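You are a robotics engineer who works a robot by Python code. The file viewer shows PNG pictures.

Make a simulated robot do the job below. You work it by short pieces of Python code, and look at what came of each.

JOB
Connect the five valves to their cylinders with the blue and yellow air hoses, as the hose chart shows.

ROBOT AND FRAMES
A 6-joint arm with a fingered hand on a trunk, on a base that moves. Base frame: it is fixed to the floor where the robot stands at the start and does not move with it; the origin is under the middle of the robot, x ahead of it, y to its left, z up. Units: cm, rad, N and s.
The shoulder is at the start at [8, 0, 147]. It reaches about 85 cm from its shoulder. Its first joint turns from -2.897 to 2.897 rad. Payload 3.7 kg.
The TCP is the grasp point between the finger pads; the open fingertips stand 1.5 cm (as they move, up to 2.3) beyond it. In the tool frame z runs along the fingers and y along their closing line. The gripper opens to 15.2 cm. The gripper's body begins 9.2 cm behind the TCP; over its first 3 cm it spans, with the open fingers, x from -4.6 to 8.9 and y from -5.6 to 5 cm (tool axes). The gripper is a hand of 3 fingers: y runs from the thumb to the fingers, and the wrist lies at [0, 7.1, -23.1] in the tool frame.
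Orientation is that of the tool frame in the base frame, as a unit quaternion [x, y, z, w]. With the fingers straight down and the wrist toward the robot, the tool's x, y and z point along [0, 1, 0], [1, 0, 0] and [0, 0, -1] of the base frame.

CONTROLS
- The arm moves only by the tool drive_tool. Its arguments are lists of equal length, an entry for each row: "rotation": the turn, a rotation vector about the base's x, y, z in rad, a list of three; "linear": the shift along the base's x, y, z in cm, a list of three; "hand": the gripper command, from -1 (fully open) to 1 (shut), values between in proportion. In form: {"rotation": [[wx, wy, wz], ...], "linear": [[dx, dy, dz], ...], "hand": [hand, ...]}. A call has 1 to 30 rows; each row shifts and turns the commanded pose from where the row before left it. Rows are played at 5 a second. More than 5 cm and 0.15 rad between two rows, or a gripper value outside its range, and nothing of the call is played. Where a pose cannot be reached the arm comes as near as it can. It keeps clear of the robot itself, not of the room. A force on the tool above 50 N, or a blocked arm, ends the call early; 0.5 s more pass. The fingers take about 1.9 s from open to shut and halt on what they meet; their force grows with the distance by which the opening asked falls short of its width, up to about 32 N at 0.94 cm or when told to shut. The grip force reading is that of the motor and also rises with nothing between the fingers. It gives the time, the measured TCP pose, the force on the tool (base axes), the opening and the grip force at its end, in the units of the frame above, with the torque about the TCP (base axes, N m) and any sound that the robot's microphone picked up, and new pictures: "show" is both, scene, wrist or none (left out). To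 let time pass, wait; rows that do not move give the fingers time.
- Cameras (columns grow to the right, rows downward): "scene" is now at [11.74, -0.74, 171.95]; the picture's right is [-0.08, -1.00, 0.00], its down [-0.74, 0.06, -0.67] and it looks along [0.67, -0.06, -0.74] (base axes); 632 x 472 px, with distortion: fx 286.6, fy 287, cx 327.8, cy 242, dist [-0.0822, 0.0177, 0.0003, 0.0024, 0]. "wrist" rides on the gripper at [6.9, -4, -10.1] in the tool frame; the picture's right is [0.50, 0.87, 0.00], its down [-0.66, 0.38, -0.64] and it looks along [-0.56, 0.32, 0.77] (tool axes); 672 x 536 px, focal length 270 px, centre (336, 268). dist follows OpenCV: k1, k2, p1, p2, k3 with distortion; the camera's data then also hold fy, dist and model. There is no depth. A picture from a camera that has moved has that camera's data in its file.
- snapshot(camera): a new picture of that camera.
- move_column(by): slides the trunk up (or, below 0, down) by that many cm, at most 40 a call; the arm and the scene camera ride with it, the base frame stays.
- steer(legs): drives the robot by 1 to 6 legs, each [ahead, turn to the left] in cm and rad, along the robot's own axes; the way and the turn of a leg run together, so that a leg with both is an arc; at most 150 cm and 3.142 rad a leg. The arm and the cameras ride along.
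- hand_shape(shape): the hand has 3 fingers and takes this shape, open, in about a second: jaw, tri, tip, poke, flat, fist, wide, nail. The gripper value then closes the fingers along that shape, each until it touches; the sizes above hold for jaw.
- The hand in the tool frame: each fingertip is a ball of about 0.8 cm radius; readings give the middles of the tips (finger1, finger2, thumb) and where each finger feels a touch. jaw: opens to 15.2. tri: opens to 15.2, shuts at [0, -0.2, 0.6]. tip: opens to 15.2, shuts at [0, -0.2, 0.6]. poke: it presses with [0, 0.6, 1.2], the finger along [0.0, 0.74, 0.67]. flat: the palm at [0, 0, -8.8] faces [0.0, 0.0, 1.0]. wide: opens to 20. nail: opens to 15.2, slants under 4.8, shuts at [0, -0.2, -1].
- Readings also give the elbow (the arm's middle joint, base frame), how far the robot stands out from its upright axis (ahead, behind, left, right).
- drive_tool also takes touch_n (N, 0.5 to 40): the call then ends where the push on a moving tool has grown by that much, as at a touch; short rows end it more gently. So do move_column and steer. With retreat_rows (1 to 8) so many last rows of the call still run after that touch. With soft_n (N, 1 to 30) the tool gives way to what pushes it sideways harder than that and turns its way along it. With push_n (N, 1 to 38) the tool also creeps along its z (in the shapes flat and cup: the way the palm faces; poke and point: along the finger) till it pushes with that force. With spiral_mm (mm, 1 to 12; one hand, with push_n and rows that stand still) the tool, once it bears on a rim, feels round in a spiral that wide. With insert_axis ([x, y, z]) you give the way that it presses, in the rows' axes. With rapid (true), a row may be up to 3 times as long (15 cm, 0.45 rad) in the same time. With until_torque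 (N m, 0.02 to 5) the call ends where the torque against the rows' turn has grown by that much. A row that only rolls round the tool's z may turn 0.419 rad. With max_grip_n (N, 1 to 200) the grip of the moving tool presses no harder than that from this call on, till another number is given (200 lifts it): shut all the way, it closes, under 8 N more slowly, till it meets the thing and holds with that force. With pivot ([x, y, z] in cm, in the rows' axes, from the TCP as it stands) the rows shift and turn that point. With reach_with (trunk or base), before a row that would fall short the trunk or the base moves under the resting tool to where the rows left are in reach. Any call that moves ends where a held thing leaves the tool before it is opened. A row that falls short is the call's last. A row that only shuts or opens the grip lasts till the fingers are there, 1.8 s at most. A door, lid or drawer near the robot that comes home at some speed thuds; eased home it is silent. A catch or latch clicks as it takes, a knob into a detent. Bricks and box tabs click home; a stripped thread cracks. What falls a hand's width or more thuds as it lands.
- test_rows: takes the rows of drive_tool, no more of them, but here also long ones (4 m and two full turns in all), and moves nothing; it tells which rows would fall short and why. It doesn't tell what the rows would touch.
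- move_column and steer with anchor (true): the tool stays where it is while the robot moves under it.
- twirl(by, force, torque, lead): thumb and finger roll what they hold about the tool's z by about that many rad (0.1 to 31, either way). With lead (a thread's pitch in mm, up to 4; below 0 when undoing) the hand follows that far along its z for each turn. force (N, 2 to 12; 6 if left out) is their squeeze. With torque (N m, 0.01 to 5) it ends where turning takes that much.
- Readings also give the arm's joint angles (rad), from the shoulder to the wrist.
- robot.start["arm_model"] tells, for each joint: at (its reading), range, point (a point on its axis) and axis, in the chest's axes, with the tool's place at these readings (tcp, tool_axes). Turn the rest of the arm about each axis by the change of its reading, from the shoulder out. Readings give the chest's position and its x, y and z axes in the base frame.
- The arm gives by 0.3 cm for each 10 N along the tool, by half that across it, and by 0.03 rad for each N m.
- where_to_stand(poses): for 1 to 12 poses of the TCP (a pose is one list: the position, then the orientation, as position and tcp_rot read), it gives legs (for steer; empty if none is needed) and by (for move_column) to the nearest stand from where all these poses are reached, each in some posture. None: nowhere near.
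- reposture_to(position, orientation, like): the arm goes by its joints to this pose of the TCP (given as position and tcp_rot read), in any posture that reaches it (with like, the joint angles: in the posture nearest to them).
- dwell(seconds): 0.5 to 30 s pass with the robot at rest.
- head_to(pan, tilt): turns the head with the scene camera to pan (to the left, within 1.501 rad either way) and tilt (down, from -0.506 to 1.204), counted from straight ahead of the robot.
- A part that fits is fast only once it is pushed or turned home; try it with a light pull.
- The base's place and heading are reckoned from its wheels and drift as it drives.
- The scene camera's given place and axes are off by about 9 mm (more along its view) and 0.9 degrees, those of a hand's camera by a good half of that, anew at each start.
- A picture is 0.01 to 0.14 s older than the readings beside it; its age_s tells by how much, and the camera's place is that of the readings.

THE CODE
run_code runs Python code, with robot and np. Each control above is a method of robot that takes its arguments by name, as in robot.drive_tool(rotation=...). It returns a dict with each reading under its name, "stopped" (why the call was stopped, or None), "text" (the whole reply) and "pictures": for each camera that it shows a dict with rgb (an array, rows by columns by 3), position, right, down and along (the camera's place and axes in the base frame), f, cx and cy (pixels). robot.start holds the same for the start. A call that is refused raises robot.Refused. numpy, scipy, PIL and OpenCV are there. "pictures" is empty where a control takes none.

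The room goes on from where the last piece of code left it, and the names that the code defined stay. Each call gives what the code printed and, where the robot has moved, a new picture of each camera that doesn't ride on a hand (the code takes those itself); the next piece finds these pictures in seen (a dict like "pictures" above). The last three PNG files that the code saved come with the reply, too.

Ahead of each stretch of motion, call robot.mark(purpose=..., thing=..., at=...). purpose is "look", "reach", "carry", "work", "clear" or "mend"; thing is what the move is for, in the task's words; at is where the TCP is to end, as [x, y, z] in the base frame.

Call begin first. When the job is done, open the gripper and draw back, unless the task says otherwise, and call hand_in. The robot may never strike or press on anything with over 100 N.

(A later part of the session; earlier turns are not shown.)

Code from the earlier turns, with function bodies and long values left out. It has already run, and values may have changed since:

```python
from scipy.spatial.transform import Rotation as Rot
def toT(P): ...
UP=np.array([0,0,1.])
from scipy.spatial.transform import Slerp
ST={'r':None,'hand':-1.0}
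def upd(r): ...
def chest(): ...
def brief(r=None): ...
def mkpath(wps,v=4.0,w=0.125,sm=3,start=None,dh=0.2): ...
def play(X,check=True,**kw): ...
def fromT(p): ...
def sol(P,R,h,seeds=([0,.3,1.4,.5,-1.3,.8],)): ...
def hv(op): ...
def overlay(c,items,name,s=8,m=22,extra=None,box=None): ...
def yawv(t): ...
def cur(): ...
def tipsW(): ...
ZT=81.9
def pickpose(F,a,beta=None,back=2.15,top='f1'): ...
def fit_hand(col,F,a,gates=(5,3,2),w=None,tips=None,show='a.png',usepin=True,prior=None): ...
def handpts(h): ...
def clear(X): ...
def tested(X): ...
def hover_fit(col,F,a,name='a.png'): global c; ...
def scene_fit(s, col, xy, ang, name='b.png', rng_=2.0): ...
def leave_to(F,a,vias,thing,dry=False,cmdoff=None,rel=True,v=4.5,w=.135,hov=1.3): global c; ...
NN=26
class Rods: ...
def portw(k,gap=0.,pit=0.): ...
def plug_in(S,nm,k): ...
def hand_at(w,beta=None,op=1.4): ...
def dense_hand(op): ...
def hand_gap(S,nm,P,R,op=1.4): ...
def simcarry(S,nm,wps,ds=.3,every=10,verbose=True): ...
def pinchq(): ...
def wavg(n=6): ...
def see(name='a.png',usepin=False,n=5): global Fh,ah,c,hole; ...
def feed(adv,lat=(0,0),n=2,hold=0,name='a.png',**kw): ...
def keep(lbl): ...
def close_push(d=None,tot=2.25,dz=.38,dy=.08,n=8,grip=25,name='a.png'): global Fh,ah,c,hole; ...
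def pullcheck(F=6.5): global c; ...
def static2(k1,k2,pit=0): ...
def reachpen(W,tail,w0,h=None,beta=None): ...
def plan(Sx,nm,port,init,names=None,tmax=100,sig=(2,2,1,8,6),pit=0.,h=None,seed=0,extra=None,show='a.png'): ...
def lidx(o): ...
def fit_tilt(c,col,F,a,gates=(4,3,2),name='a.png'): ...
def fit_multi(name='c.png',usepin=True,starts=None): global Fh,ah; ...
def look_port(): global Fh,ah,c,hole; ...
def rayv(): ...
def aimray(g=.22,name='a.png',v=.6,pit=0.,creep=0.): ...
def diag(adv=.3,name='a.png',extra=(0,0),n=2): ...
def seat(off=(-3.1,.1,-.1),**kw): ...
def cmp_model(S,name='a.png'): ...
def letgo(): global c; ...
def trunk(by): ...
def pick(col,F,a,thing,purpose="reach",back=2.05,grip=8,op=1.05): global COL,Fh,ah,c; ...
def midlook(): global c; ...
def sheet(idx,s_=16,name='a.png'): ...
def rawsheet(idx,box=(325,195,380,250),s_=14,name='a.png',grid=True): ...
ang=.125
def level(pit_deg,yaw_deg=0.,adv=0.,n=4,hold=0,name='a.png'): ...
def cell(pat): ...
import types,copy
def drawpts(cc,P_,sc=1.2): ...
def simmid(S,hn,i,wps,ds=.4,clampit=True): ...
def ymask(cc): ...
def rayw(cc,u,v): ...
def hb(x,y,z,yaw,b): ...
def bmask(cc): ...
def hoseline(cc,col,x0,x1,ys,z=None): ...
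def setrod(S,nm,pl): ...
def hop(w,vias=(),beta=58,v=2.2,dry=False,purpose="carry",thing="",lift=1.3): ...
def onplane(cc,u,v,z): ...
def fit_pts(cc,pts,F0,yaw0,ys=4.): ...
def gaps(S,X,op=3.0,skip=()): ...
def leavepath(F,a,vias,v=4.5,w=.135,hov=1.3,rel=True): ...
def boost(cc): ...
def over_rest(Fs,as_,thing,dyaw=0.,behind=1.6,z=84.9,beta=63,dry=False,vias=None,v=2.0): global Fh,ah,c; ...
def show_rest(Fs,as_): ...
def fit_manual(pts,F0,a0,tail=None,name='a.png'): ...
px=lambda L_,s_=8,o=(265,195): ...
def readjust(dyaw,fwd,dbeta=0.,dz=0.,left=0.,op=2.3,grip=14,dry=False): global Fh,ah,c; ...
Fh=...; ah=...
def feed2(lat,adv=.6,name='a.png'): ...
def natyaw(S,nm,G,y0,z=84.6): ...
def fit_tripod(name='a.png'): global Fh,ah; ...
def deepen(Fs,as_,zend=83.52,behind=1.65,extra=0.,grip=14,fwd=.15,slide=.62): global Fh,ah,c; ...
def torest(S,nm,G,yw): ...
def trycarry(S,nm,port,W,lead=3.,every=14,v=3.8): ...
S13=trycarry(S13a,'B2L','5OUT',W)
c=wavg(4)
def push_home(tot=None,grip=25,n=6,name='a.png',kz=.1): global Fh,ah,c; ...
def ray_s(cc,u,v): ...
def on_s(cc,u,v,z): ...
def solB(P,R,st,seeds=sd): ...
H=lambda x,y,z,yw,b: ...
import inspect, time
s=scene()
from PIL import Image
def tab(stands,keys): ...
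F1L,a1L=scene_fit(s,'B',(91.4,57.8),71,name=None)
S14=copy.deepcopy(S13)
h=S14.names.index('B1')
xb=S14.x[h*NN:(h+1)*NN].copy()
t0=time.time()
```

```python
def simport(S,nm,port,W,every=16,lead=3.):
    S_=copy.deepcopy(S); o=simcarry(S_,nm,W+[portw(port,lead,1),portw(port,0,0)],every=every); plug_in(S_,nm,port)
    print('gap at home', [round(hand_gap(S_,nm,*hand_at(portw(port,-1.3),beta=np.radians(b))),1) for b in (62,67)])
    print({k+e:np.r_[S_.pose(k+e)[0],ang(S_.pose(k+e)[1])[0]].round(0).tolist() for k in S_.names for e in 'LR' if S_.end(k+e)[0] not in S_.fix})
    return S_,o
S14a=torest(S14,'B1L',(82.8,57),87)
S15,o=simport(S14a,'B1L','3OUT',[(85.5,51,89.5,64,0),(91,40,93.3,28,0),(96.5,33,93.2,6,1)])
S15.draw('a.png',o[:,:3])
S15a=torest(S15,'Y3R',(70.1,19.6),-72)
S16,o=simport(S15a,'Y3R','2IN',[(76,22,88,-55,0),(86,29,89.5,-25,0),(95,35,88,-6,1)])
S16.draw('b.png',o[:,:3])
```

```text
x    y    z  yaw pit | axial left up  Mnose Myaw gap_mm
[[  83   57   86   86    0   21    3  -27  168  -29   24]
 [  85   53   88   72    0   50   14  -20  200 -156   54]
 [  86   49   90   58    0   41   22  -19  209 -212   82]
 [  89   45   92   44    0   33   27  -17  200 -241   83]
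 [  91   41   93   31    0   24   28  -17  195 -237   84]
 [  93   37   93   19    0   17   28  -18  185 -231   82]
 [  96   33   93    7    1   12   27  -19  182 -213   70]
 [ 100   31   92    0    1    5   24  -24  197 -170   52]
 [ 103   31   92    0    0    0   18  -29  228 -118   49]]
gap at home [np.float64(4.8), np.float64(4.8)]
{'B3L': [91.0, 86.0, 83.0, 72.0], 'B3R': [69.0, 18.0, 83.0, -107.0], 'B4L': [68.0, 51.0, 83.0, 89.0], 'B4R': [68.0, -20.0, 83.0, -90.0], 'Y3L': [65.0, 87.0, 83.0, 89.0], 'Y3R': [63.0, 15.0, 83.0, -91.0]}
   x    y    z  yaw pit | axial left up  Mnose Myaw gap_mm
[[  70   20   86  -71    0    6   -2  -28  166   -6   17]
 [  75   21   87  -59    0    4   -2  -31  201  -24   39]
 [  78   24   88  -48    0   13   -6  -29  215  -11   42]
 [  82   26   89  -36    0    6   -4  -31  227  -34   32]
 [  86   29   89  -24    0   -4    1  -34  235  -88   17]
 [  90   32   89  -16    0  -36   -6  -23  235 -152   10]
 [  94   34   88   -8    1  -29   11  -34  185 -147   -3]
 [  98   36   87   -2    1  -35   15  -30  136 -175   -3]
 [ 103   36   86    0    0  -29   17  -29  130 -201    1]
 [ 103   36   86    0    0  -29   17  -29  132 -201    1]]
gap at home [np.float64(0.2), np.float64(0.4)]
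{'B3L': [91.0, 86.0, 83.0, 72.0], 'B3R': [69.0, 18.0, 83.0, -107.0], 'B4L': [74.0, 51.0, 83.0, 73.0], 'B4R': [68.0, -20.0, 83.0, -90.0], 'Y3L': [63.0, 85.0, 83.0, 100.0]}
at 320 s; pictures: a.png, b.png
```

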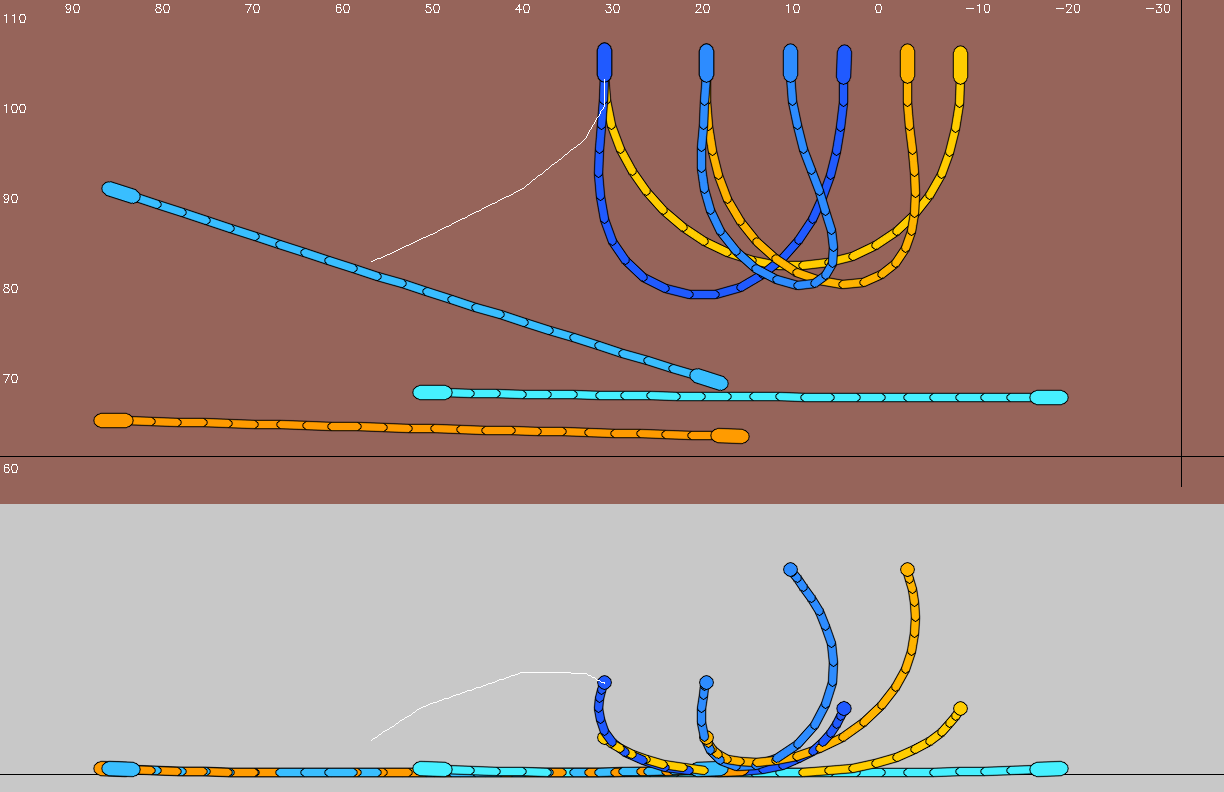

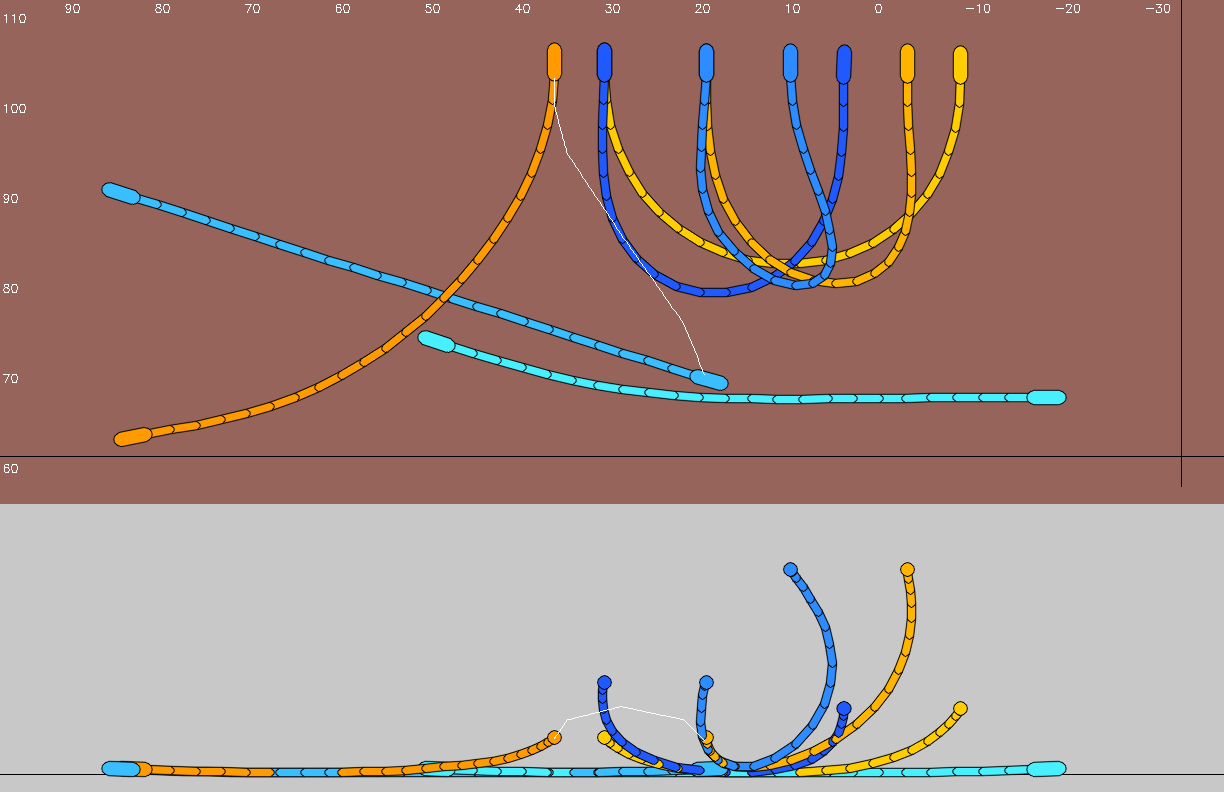

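```python
C,Rb=chest(); print(toT(cur()[0]), ST['r']['joint angles'])
vias=[([97,26,96.5],.15),([92,44,92],.7)]
print(gaps(S14,leavepath(F1L,a1L,vias)))
leave_to(F1L,a1L,vias,'x',dry=True)
for h_ in (140,143,145.3):
    print(h_,sol(*pickpose(F1L,a1L),h_), sol(*H(82.8,57,83,87,62),h_), sol(*H(82.8,57,83,87,54),h_))
for k,t in cell('leave_to(')[-2:]: print(k,t[:900])
```

```text
[104.22  19.61  93.25] [0.241, 0.031, 0.0, 1.463, 0.885, -1.101, 0.175]
[1.8 1.5 2.2 3.9 6.  7.2 7.3 8.1 8.4 6.6 4.8 3.4 2.  1.3 1. ]
[[  0.24   0.03   1.46   0.89  -1.1    0.17   0.   104.11  19.63  93.17  -0.31   8.84]
 [  0.24   0.01   1.49   0.88  -1.11   0.18   0.   103.71  19.62  93.39   0.08   9.06]
 [  0.26  -0.03   1.59   0.87  -1.15   0.21   0.   102.41  19.62  94.62   1.38  10.29]
 [  0.25  -0.08   1.68   0.85  -1.2    0.24   0.   100.82  20.74  95.63   2.97  11.33]
 [  0.16  -0.14   1.78   0.84  -1.3    0.22   0.    97.38  26.28  96.01   6.41  11.78]
 [  0.03  -0.12   1.75   0.83  -1.4    0.16   0.    95.09  32.87  94.78   8.83  10.59]
 [ -0.11  -0.05   1.64   0.81  -1.47   0.09   0.    93.27  39.44  93.14  10.9    9.02]
 [ -0.27   0.09   1.43   0.8   -1.51   0.01   0.    91.8   46.45  91.02  12.08   6.97]
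 [ -0.42   0.29   1.06   0.78  -1.47  -0.14   0.    90.97  53.37  88.2   10.84   4.18]
 [ -0.46   0.43   0.74   0.79  -1.37  -0.27   0.    90.71  55.72  85.84   9.62   1.84]
 [ -0.46   0.44   0.69   0.8   -1.35  -0.3    0.    90.71  55.72  85.38   9.62   1.38]]
140 [-0.46  0.36  1.01  0.77 -1.51 -0.13] [-0.49  0.28  1.03  0.83 -1.6  -0.42] [-0.54  0.29  1.11  0.74 -1.66 -0.25]
143 [-0.46  0.41  0.79  0.79 -1.4  -0.25] [-0.49  0.34  0.8   0.83 -1.49 -0.54] [-0.54  0.34  0.91  0.73 -1.55 -0.35]
145.3 [-0.46  0.51  0.52  0.82 -1.27 -0.38] [-0.49  0.45  0.5   0.86 -1.36 -0.69] [-0.54  0.4   0.71  0.74 -1.45 -0.44]
code239 
vias=[([95,16,109],.15),([85,35,99],.6)]
print(gaps(S12,leavepath(F2L,a2L,vias))); leave_to(F2L,a2L,vias,'',dry=True)

code240 
leave_to(F2L,a2L,vias,"the left plug of the blue hose from INDEX OUT, for 5 OUT")
F,a=hover_fit('B',F2L,a2L)
F4L,a4L,q_,e_=fit_table(c,'B',F4L,a4L,gates=(14,9,5,3,2)); print('rest',toT(F4L),ang(toT(a4L)),e_,len(q_)); overlay(c,[(F,a),(F4L,a4L,q_)],'b.png',5,45)
at 320 s; pictures: none, as the robot has not moved
```

```python
def leave_trunk(F,a,vias,thing,by,hov=1.3,v=4.5,w=.135,rel=True):
    P,R=cur(); Pg,Rg=pickpose(F,a); sl=Slerp([0,1],Rot.from_matrix([R,Rg]))
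    if rel: letgo()
    wps=[(fromT(p_),sl(t).as_matrix() if np.isscalar(t) else t,hv(2.6) if i else None,v) for i,(p_,t) in enumerate(vias)]+[(Pg+(hov-by)*UP,Rg,hv(2.6),v)]
    X=tested(mkpath(wps,w=w))
    robot.mark(purpose="reach",thing=thing,at=Pg.tolist())
    r=play(X); brief()
    if r['stopped']: raise Exception('stopped')
    trunk(by)
leave_trunk(F1L,a1L,[([97,26,96.5],.15),([92.3,44,93.5],.7)],"the loose plug of the blue hose from EJECT OUT, for 3 OUT",-5.3)
C,Rb=chest()
F,a=hover_fit('B',F1L,a1L)
print(hoseline(c,'B',78,87,[52,53,54,55,56,57,58,59,60,61,62]))
Image.fromarray(c['rgb']).save('b.png')
```

```text
t 326.1 stop None P [101.09, 33.64, 90.55] F [0.0, -0.4, 0.0] w 2.66 ff 0.1 q [-0.461, 0.342, 0.0, 1.08, 0.773, -1.545, -0.099] chest z 145.34
   fingertips [[1.82, 1.15, 0.62], [-1.78, 1.07, 0.57], [-0.05, -2.17, 0.63]]
   joints allow a turn about the tool's z of [2.967, -2.967]
t 327.4 stop None P [101.09, 33.59, 85.27] F [-0.2, 0.2, -0.4] w 2.66 ff 0.2 q [-0.461, 0.346, 0.0, 1.065, 0.773, -1.536, -0.106] chest z 140.35
   fingertips [[1.82, 1.15, 0.62], [-1.78, 1.07, 0.57], [-0.05, -2.17, 0.63]]
plug [91.29 58.   82.56] [0.31 0.95 0.  ] 0.47 111
[(52, [], []), (53, [], []), (54, [80.98], [np.float64(0.62)]), (55, [81.55], [np.float64(0.72)]), (56, [82.31], [np.float64(0.68)]), (57, [82.72], [np.float64(0.58)]), (58, [82.85], [np.float64(0.56)]), (59, [83.0], [np.float64(0.58)]), (60, [83.27], [np.float64(0.6)]), (61, [83.58], [np.float64(0.58)]), (62, [83.81], [np.float64(0.56)])]
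at 327 s; pictures: scene, c.png, a.png, b.png
```

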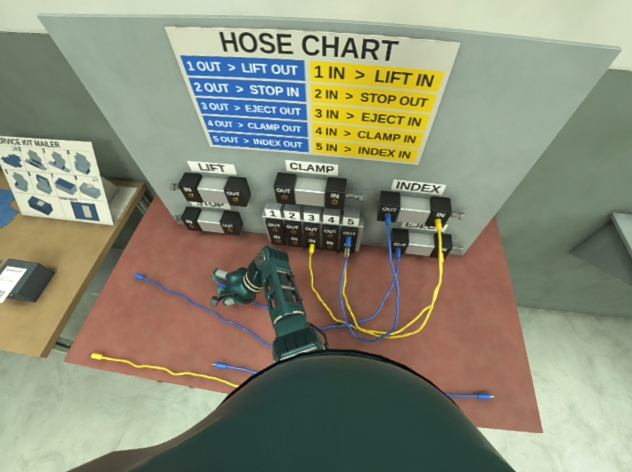

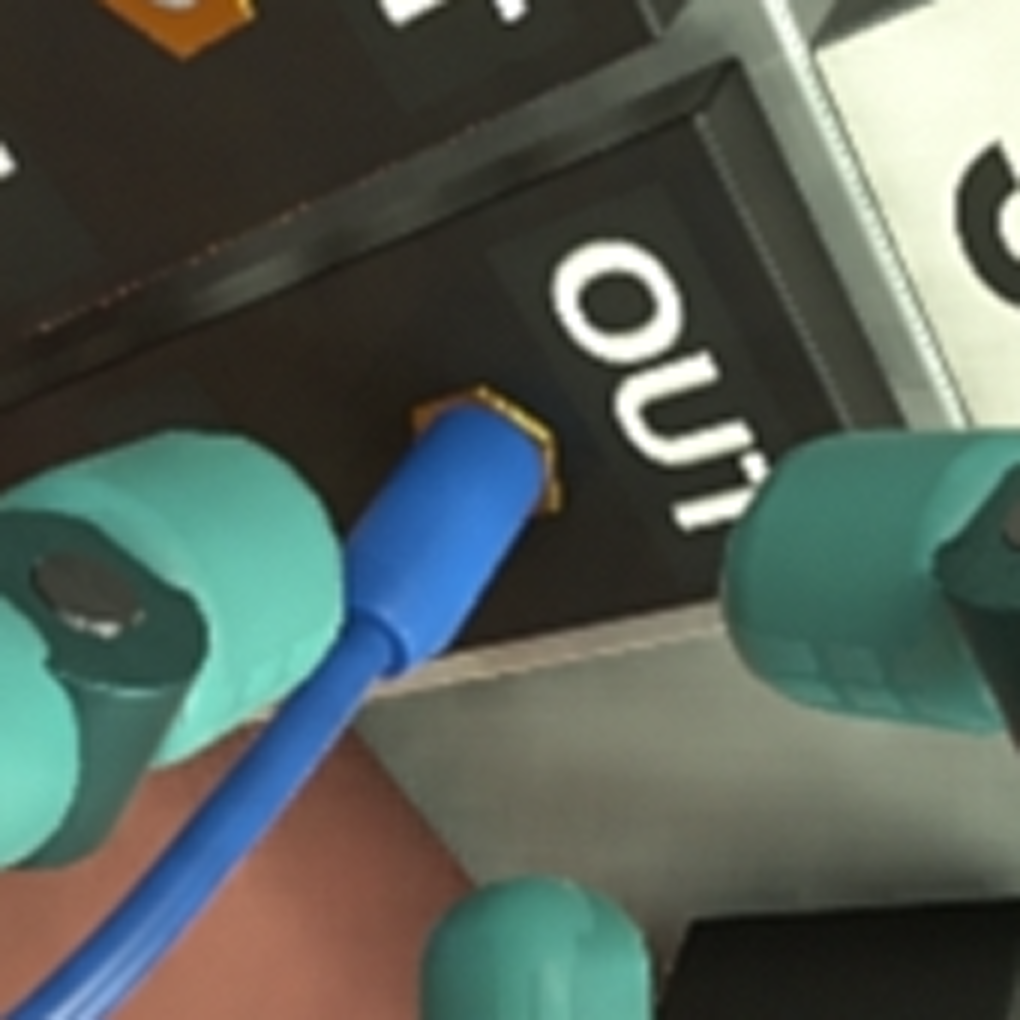

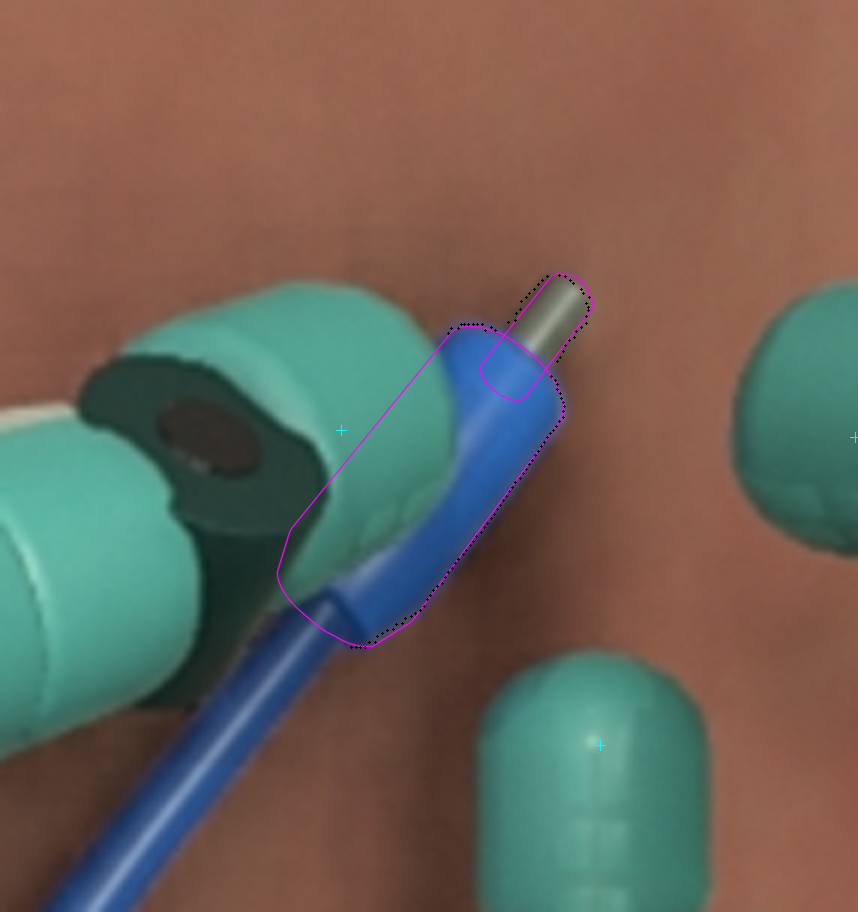

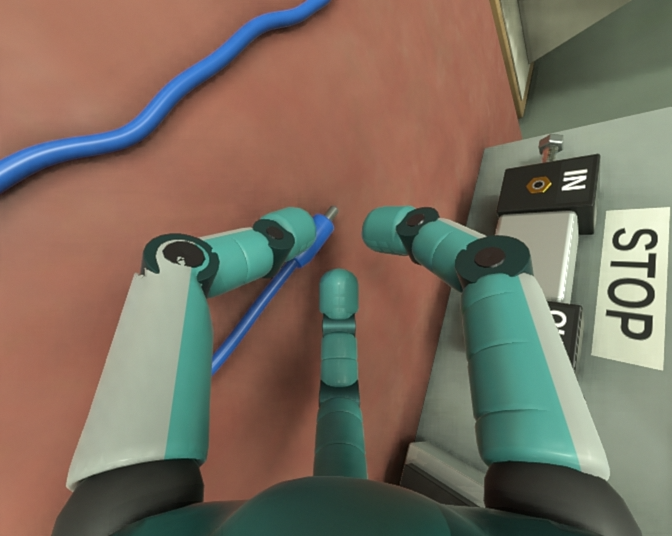

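```python
pick('B',F,a,"the loose plug of the blue hose from EJECT OUT, for 3 OUT",back=2.0)
Fs=fromT([83.04,59.2,ZT+.31]); as_=yawv(np.radians(83)); print(toT(as_))
over_rest(Fs,as_,'x',dyaw=4,beta=61,z=84.2,dry=True)
```

```text
t 329.2 stop None P [101.13, 34.04, 83.69] F [-3.7, -0.2, 11.4] w 2.0 ff 7.8 q [-0.466, 0.391, 0.0, 0.92, 0.787, -1.473, -0.178] chest z 140.41
   mean force [-2.32, -0.2, 10.52]
   fingertips [[0.67, 0.36, 0.13], [-1.23, 0.7, 0.37], [0.15, -1.46, 0.38]]
   touch [None, [-0.96, 0.17, 0.45], [-0.35, -1.25, 0.89]]
   joints allow a turn about the tool's z of [2.967, -2.793]
tips [[90.82, 56.66, 84.31], [91.79, 55.64, 82.97], [89.39, 56.52, 83.07]]
inhand F [0.15 0.07 2.11] a [0.48 0.31 0.82] beta 54.8 lat -1.7 d [1.63 1.32 1.32] back [1.27 1.89 1.89] n 49 28 rms 0.32
d23 2.56 offset(touch) -0.31 offset(fit) -0.33 top 0.76 False
[0.12 0.99 0.  ]
[[-0.46  0.39  0.9   0.79 -1.46 -0.19  0.   90.67 56.13 83.47  9.49 -0.22]
 [-0.46  0.38  0.94  0.79 -1.48 -0.17  0.   90.67 56.13 84.1   9.49  0.4 ]
 [-0.47  0.35  1.01  0.79 -1.53 -0.17  0.   89.56 56.32 85.    9.97  1.31]
 [-0.49  0.32  1.05  0.81 -1.58 -0.26  0.   86.36 56.87 85.19 11.34  1.5 ]
 [-0.51  0.29  1.06  0.82 -1.61 -0.35  0.   83.43 57.37 85.19 12.55  1.52]
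 [-0.51  0.29  1.06  0.82 -1.61 -0.37  0.   82.84 57.48 85.19 12.79  1.52]]
at 329 s; pictures: scene, c.png
```

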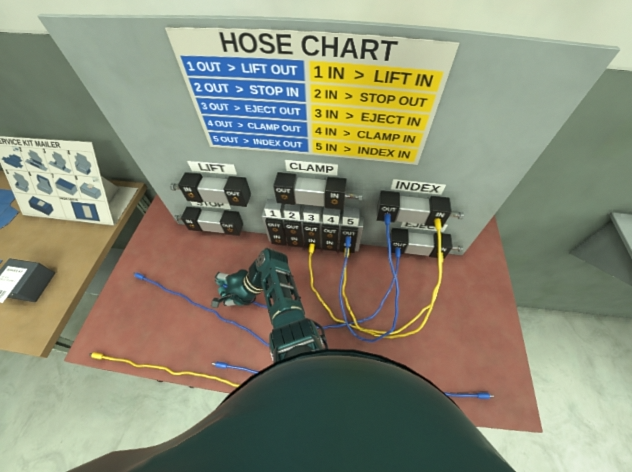

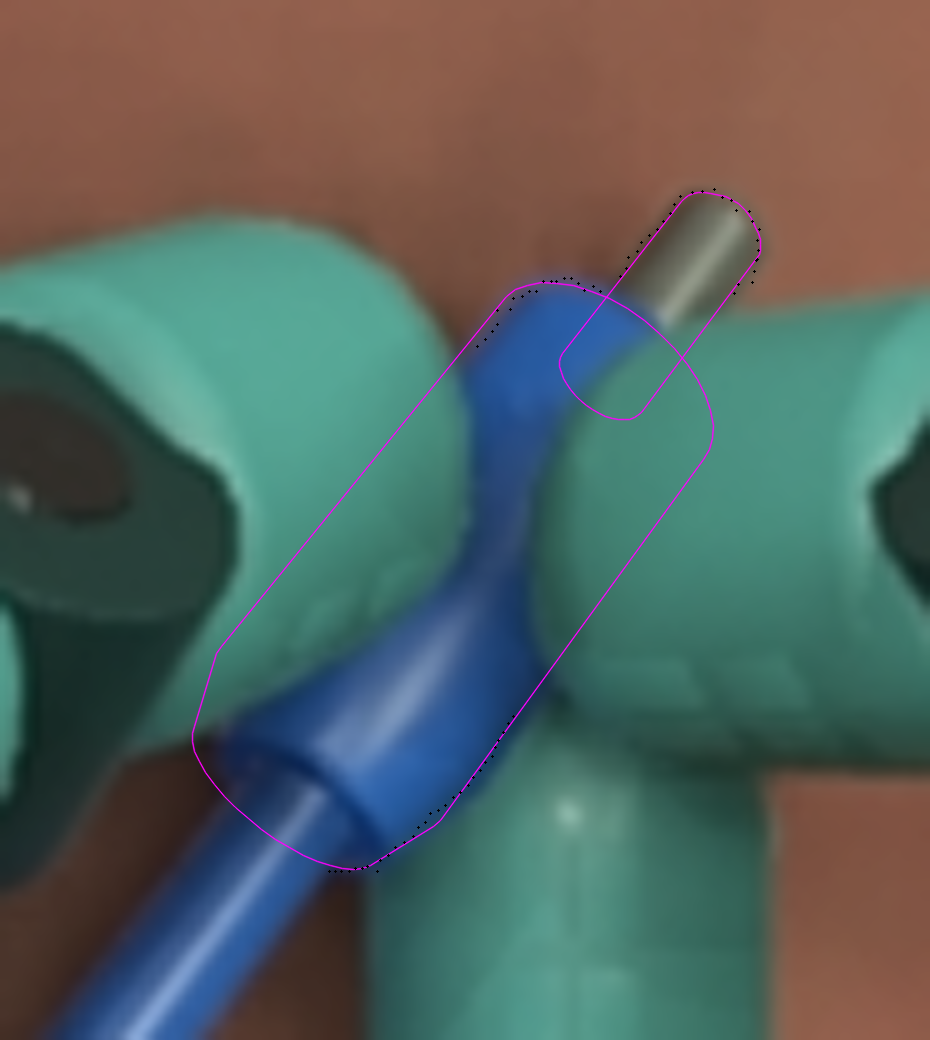

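```python
over_rest(Fs,as_,"the blue plug for 3 OUT, onto a hose as a rest for a deeper grip",dyaw=4,beta=61,z=84.2)
print(hoseline(c,'B',80,86,[58,59,60,61,62,63,64,65]))
Image.fromarray(boost(c)['rgb']).save('b.png')
```

```text
t 331.4 stop None P [93.85, 37.11, 85.14] F [0.3, -0.3, -0.6] w 1.99 ff 3.8 q [-0.518, 0.288, 0.0, 1.066, 0.815, -1.625, -0.349] chest z 140.21
   fingertips [[0.97, 0.63, 0.29], [-1.4, 0.67, 0.53], [-0.01, -1.59, 0.56]]
   touch [None, [-1.08, 0.14, 0.63], [-0.46, -1.08, 0.61]]
   joints allow a turn about the tool's z of [3.316, -2.618]
inhand F [-0.01  0.1   2.28] a [0.47 0.36 0.81] beta 54.3 lat -4.4 d [2.06 1.36 1.35] back [0.97 1.87 2.  ] n 52 19 rms 0.32
d23 2.65 offset(touch) -0.09 offset(fit) -0.29 top 1.16 False
pinch [82.72 57.32 83.71] [82.49  5.81] rest is left by -0.09 behind its front 1.9 tips z [83.99 84.06]
[(58, [84.05], [np.float64(1.32)]), (59, [84.34], [np.float64(1.14)]), (60, [84.17], [np.float64(1.72)]), (61, [83.83], [np.float64(1.68)]), (62, [83.56], [np.float64(0.66)]), (63, [83.73], [np.float64(0.64)]), (64, [83.98], [np.float64(0.62)]), (65, [84.41], [np.float64(0.64)])]
at 331 s; pictures: scene, a.png, b.png
```

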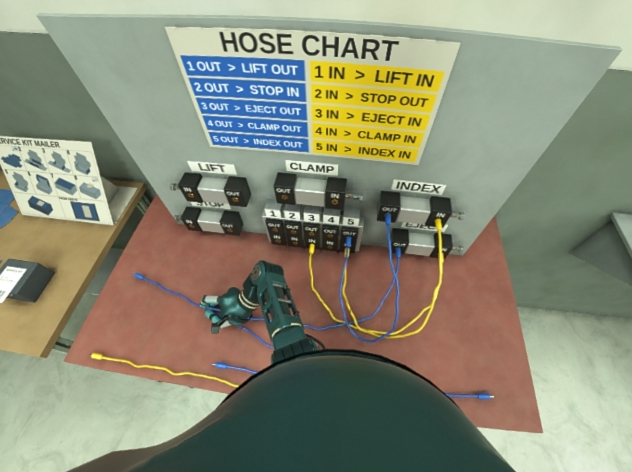

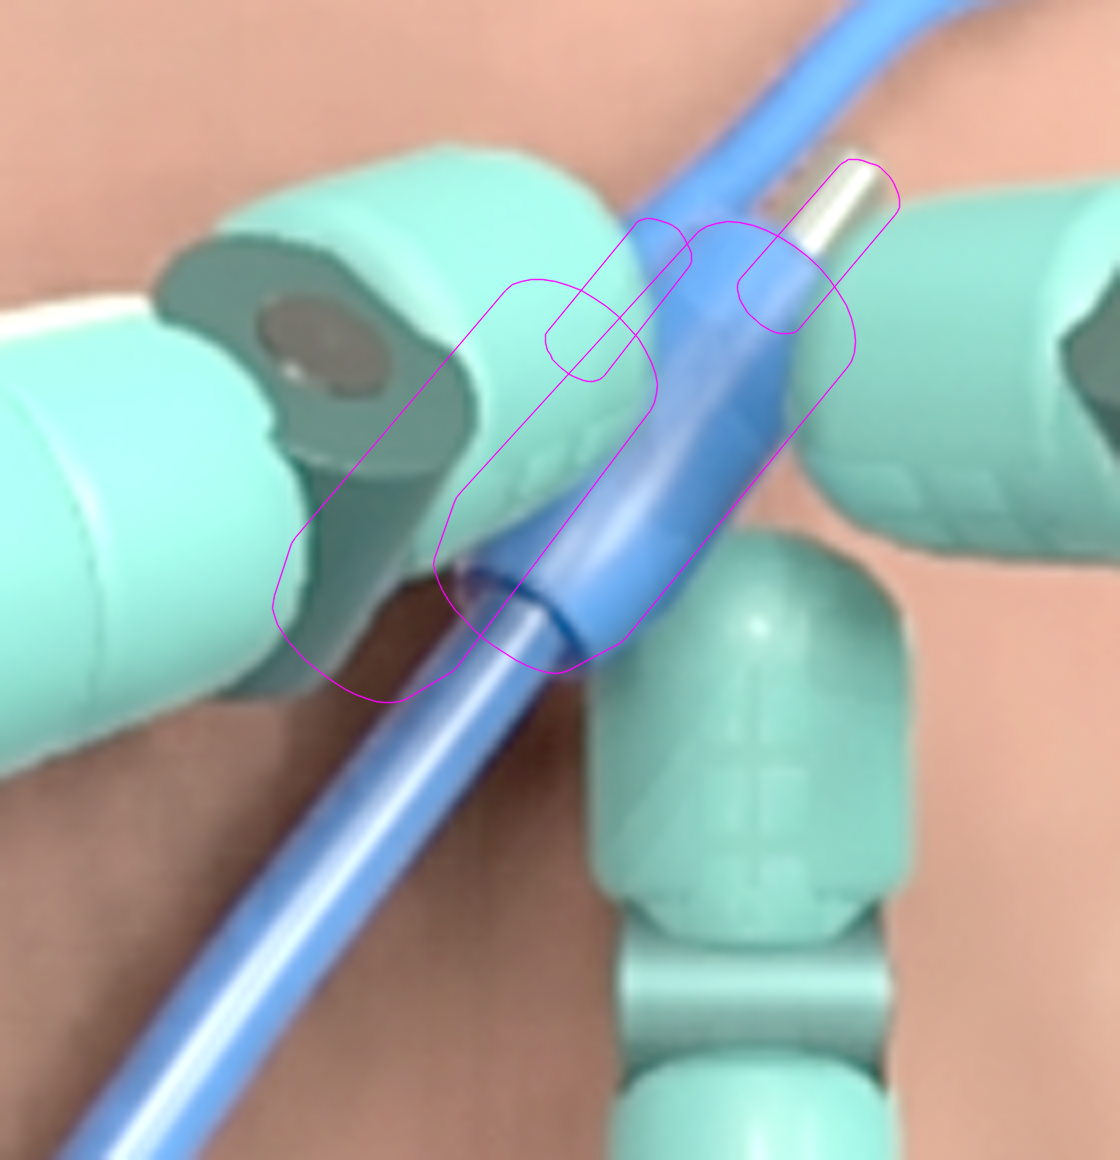

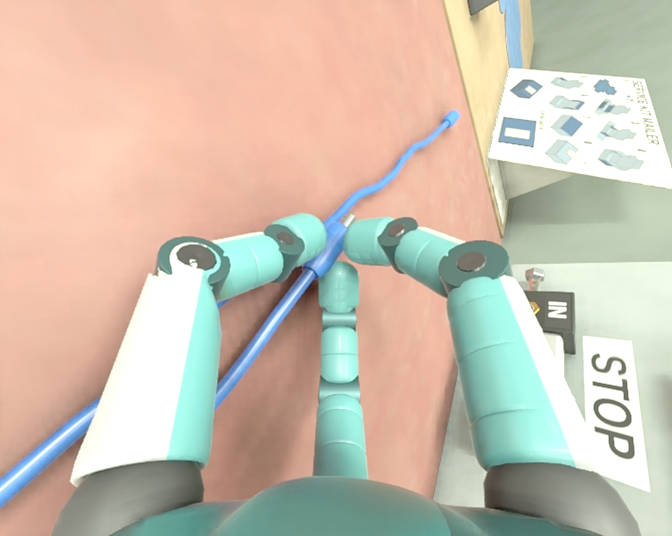

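```python
def deepen(Fs,as_,zend=83.52,behind=1.65,extra=0.,grip=14,fwd=.15,slide=.62,op=2.3):
    global c,Fh,ah
    P,R=cur(); G=P+R@(Fh-2.1*ah); l_=np.cross(UP,as_); d=((Fs-G)@l_+extra)*l_+(0 if behind is None else ((Fs-G)@as_-behind))*as_
    dz=zend-tipsW()[1:,2].mean(); top=dz+slide
    lin=[(d+UP*top*.45).tolist(),(UP*top*.55).tolist(),[0,0,-slide/2],(fwd*as_-UP*slide/2).tolist(),[0,0,0],[0,0,0],[0,0,0]]
    r=upd(robot.drive_tool(rotation=[[0,0,0]]*7,linear=lin,hand=[ST['hand']]*2+[hv(op)]*3+[1.,1.],max_grip_n=grip)); ST['hand']=1.; brief(); c=wavg(4)
    fit_tripod(); keep('tripod'); print('tips',toT(tipsW()).round(2).tolist())
deepen(Fs,as_,zend=82.86,behind=None,extra=.15,fwd=.1)
```

```text
t 333.5 stop None P [93.69, 37.21, 84.02] F [-0.2, -1.2, 4.9] w 0.74 ff 0.1 q [-0.518, 0.305, 0.0, 0.997, 0.815, -1.585, -0.393] chest z 140.33
   mean force [-0.86, -0.96, 3.83]
   fingertips [[0.55, 0.46, 0.67], [-1.6, 0.91, 0.58], [-0.05, -1.35, 0.66]]
   touch [None, [-1.56, 0.41, 0.94], [-0.44, -0.78, 0.68]]
   joints allow a turn about the tool's z of [3.316, -2.618]
inhand F [0.48 0.05 2.93] a [0.51 0.12 0.85] beta 59.3 lat 8.8 d [1.39 1.34 1.34] back [1.83 2.96 2.37] n 30 27 rms 0.65
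d23 2.74 offset(touch) -0.2 offset(fit) -0.09 top 0.72 False
world [82.75 60.26 82.95] [95.93  1.19]
tips [[82.97, 58.41, 84.29], [84.39, 57.45, 82.91], [81.67, 57.76, 83.06]]
at 333 s; pictures: scene, a.png
```

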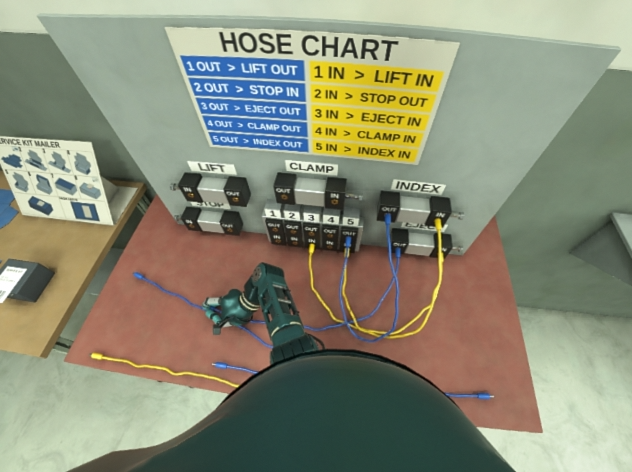

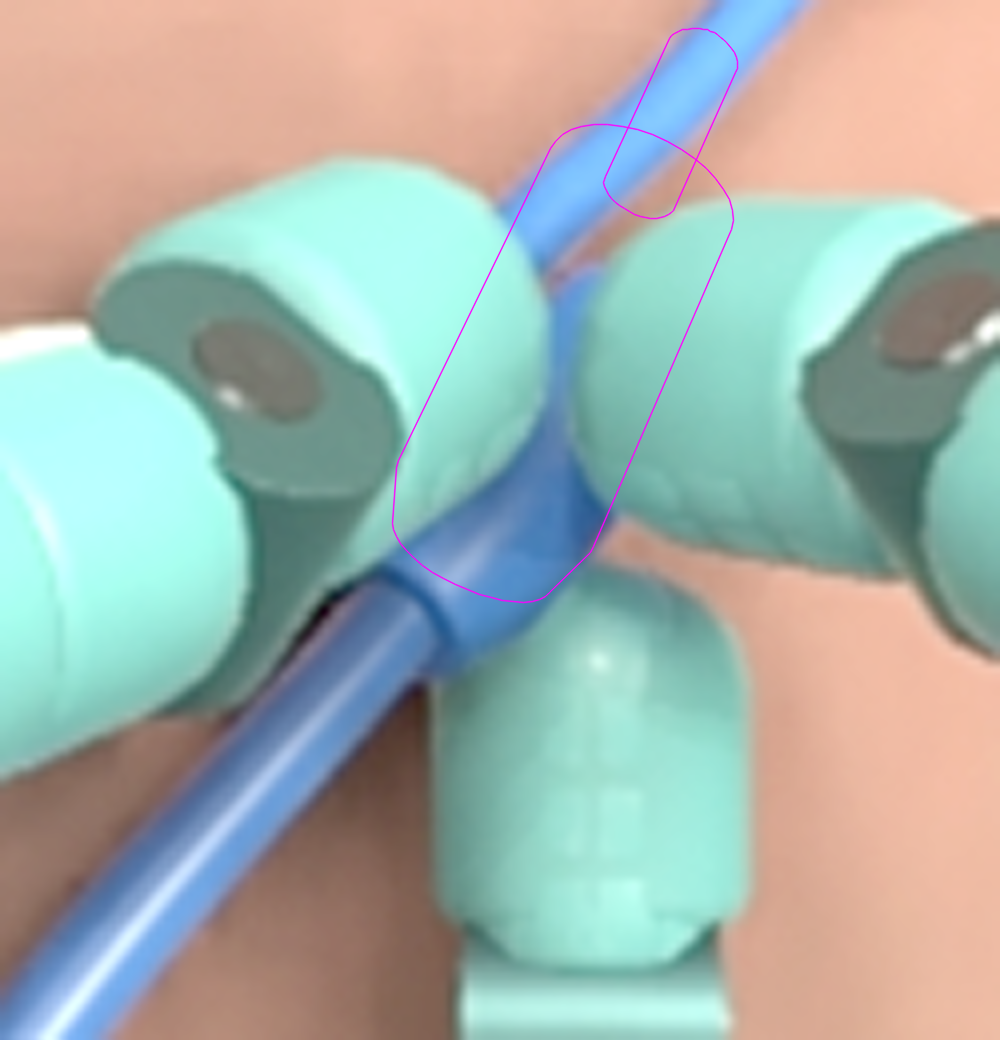

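```python
c=wavg(4); brief()
P,R=cur()
Image.fromarray(boost(c)['rgb']).save('b.png')
overlay(c,[],'a.png',8,box=(265,195,390,325))
```

```text
t 333.5 stop None P [93.69, 37.21, 84.02] F [-0.2, -1.2, 4.9] w 0.74 ff 0.1 q [-0.518, 0.305, 0.0, 0.997, 0.815, -1.585, -0.393] chest z 140.33
   mean force [-0.86, -0.96, 3.83]
   fingertips [[0.55, 0.46, 0.67], [-1.6, 0.91, 0.58], [-0.05, -1.35, 0.66]]
   touch [None, [-1.56, 0.41, 0.94], [-0.44, -0.78, 0.68]]
   joints allow a turn about the tool's z of [3.316, -2.618]
at 333 s; pictures: b.png, a.png
```

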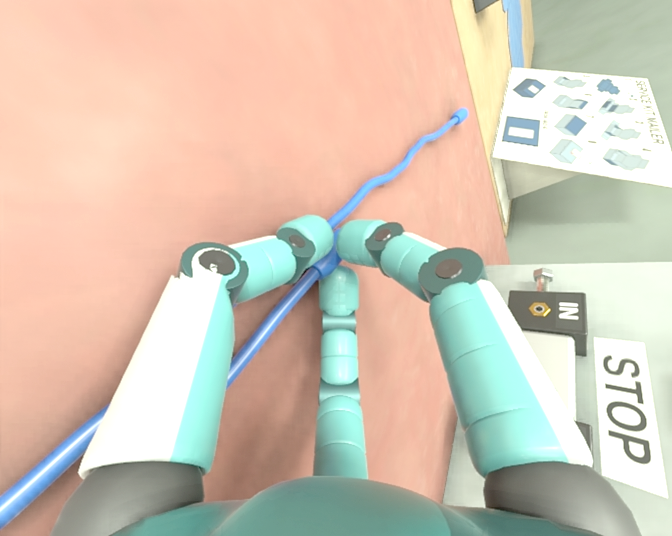

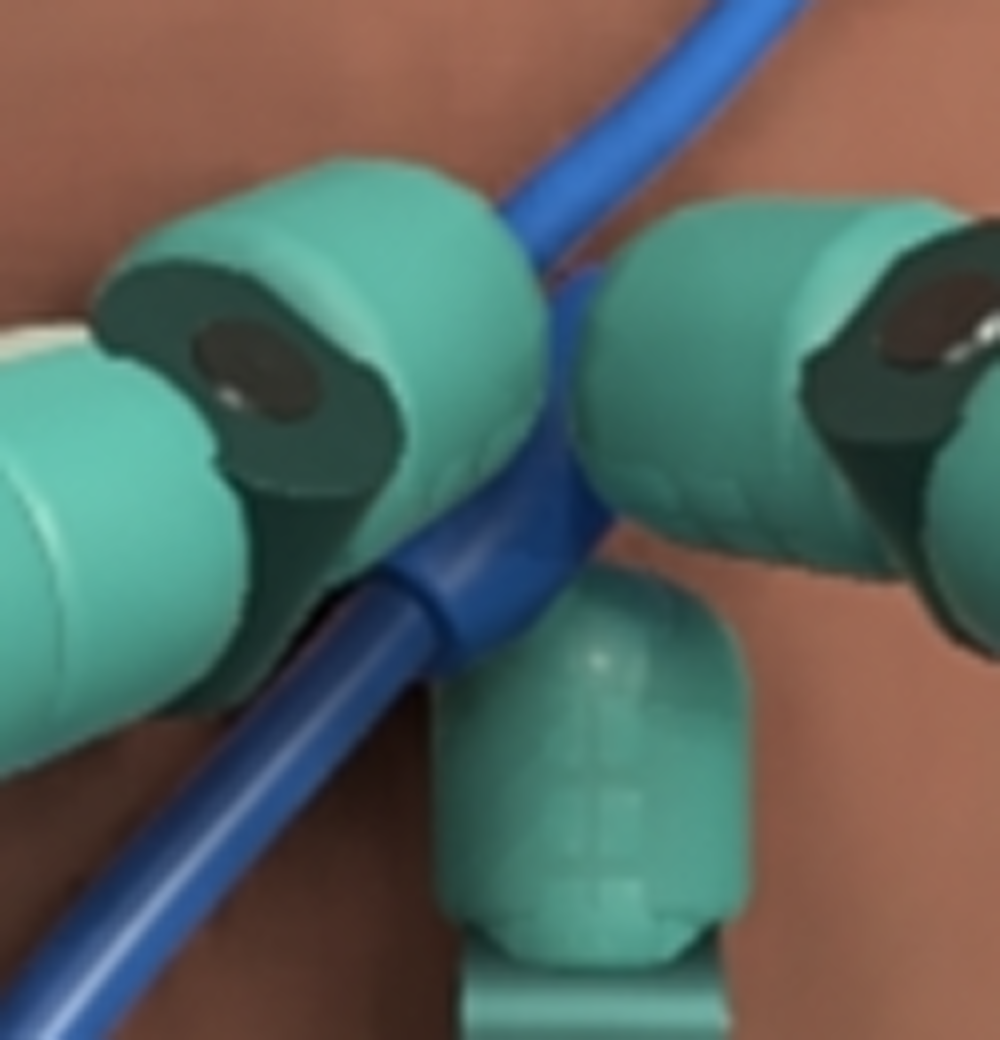

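```python
print(hoseline(c,'B',80,86,[60,60.5,61,62,63,64,65]))
robot.mark(purpose="mend",thing="the blue plug for 3 OUT: pinch it again on its rest",at=(cur()[0]-.3*UP).tolist())
r=upd(robot.drive_tool(rotation=[[0,0,0]]*4,linear=[(fromT([.1,0,-.2])).tolist(),[0,0,-.15],[0,0,0],[0,0,0]],hand=[1.]*4,max_grip_n=8)); brief(); c=wavg(4)
print('tips',toT(tipsW()).round(2).tolist())
P,R=cur()
Fh,ah=fit_hand('B',R.T@(fromT([83.15,59.35,83.0])-P),R.T@yawv(np.radians(84)),gates=(4,3,2),show='a.png',prior=.25); pinchq(); print('world',toT(P+R@Fh),ang(toT(R@ah)))
```

```text
[(60, [82.69, 83.26], [np.float64(0.64), np.float64(0.3)]), (60.5, [82.81], [np.float64(0.64)]), (61, [82.95], [np.float64(0.64)]), (62, [83.19], [np.float64(0.64)]), (63, [83.37], [np.float64(0.64)]), (64, [83.56], [np.float64(0.66)]), (65, [83.87], [np.float64(0.64)])]
t 334.8 stop None P [93.91, 37.16, 83.97] F [-2.2, -0.2, 9.3] w 0.54 ff 8.4 q [-0.517, 0.312, 0.0, 0.977, 0.817, -1.576, -0.408] chest z 140.3
   mean force [-1.39, -0.01, 9.17]
   fingertips [[0.35, 0.23, 0.59], [-1.48, 0.83, 0.51], [-0.05, -1.15, 0.57]]
   touch [[-0.09, 0.04, 0.92], [-1.24, 0.36, 0.69], [-0.29, -0.71, 0.62]]
   joints allow a turn about the tool's z of [3.316, -2.443]
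tips [[82.99, 58.23, 83.99], [84.39, 57.46, 82.92], [81.97, 57.75, 83.1]]
inhand F [0.05 0.17 2.46] a [0.54 0.26 0.8 ] beta 52.9 lat 2.5 d [1.37 1.3  1.29] back [1.31 2.21 1.91] n 26 17 rms 0.53
d23 2.44 offset(touch) -0.08 offset(fit) -0.47 top 0.42 True
world [83.16 59.71 82.82] [89.68  7.8 ]
at 335 s; pictures: scene, a.png
```

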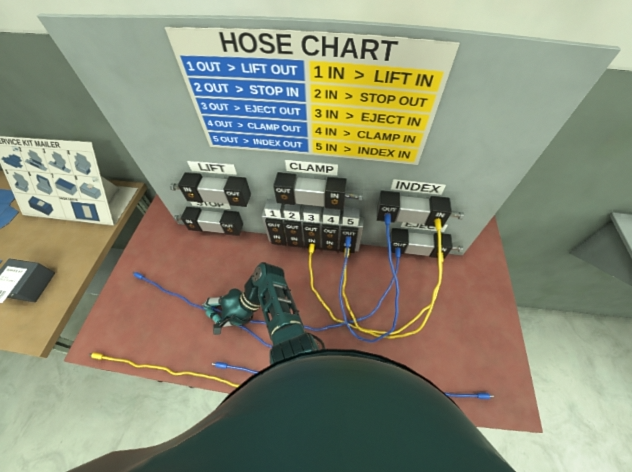

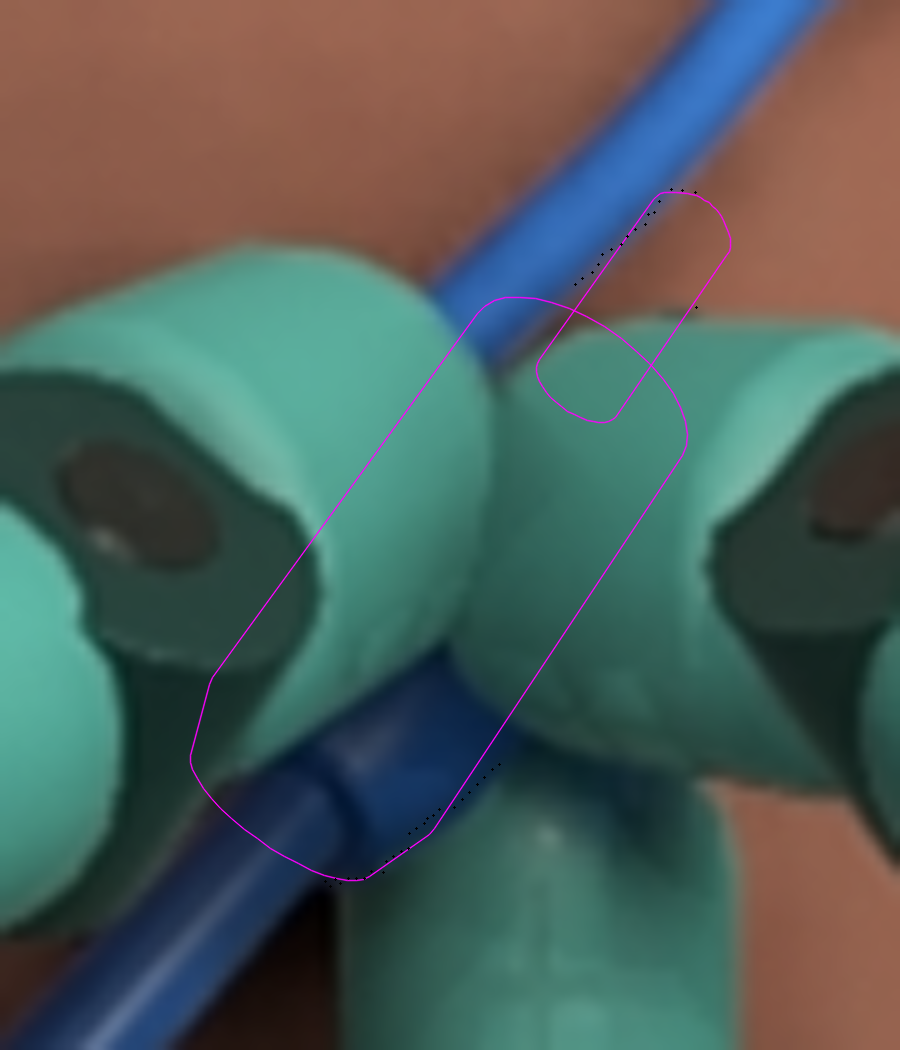

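```python
robot.mark(purpose="mend",thing="the blue plug for 3 OUT: lift it off the hose's flank",at=(cur()[0]+.8*UP).tolist())
r=upd(robot.drive_tool(rotation=[[0,0,0]]*6,linear=[[0,0,0],[0,0,.15],fromT([.05,0,.25]).tolist(),fromT([.25,0,.25]).tolist(),fromT([.3,0,.15]).tolist(),[0,0,0]],hand=[hv(.65)]*6,max_grip_n=8)); ST['hand']=hv(.65); brief(); c=wavg(4)
print('tips',toT(tipsW()).round(2).tolist())
P,R=cur()
Fh,ah=fit_hand('B',Fh-.2*ah,ah,gates=(4,3,2),show='a.png',prior=.3); pinchq(); print('world',toT(P+R@Fh),ang(toT(R@ah)))
```

```text
t 337.3 stop None P [94.5, 36.91, 84.24] F [-0.2, 0.4, 0.6] w 0.61 ff 0.1 q [-0.51, 0.326, 0.0, 0.977, 0.813, -1.595, -0.398] chest z 140.36
   fingertips [[0.98, 0.65, 0.57], [-1.1, 0.71, 0.68], [-0.06, -1.55, 0.76]]
   touch [None, [-0.94, 0.08, 0.85], [-0.41, -1.08, 0.69]]
   joints allow a turn about the tool's z of [3.316, -2.443]
tips [[83.6, 58.55, 85.05], [84.65, 57.72, 83.45], [82.17, 57.8, 83.22]]
inhand F [ 0.23 -0.01  1.62] a [0.5  0.26 0.82] beta 55.6 lat 1.4 d [1.41 1.26 1.27] back [0.32 1.26 1.26] n 8 13 rms 0.54
d23 2.49 offset(touch) -0.13 offset(fit) 0.24 top 1.18 False
world [83.42 58.99 83.68] [88.6   4.81]
at 337 s; pictures: scene, a.png
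```

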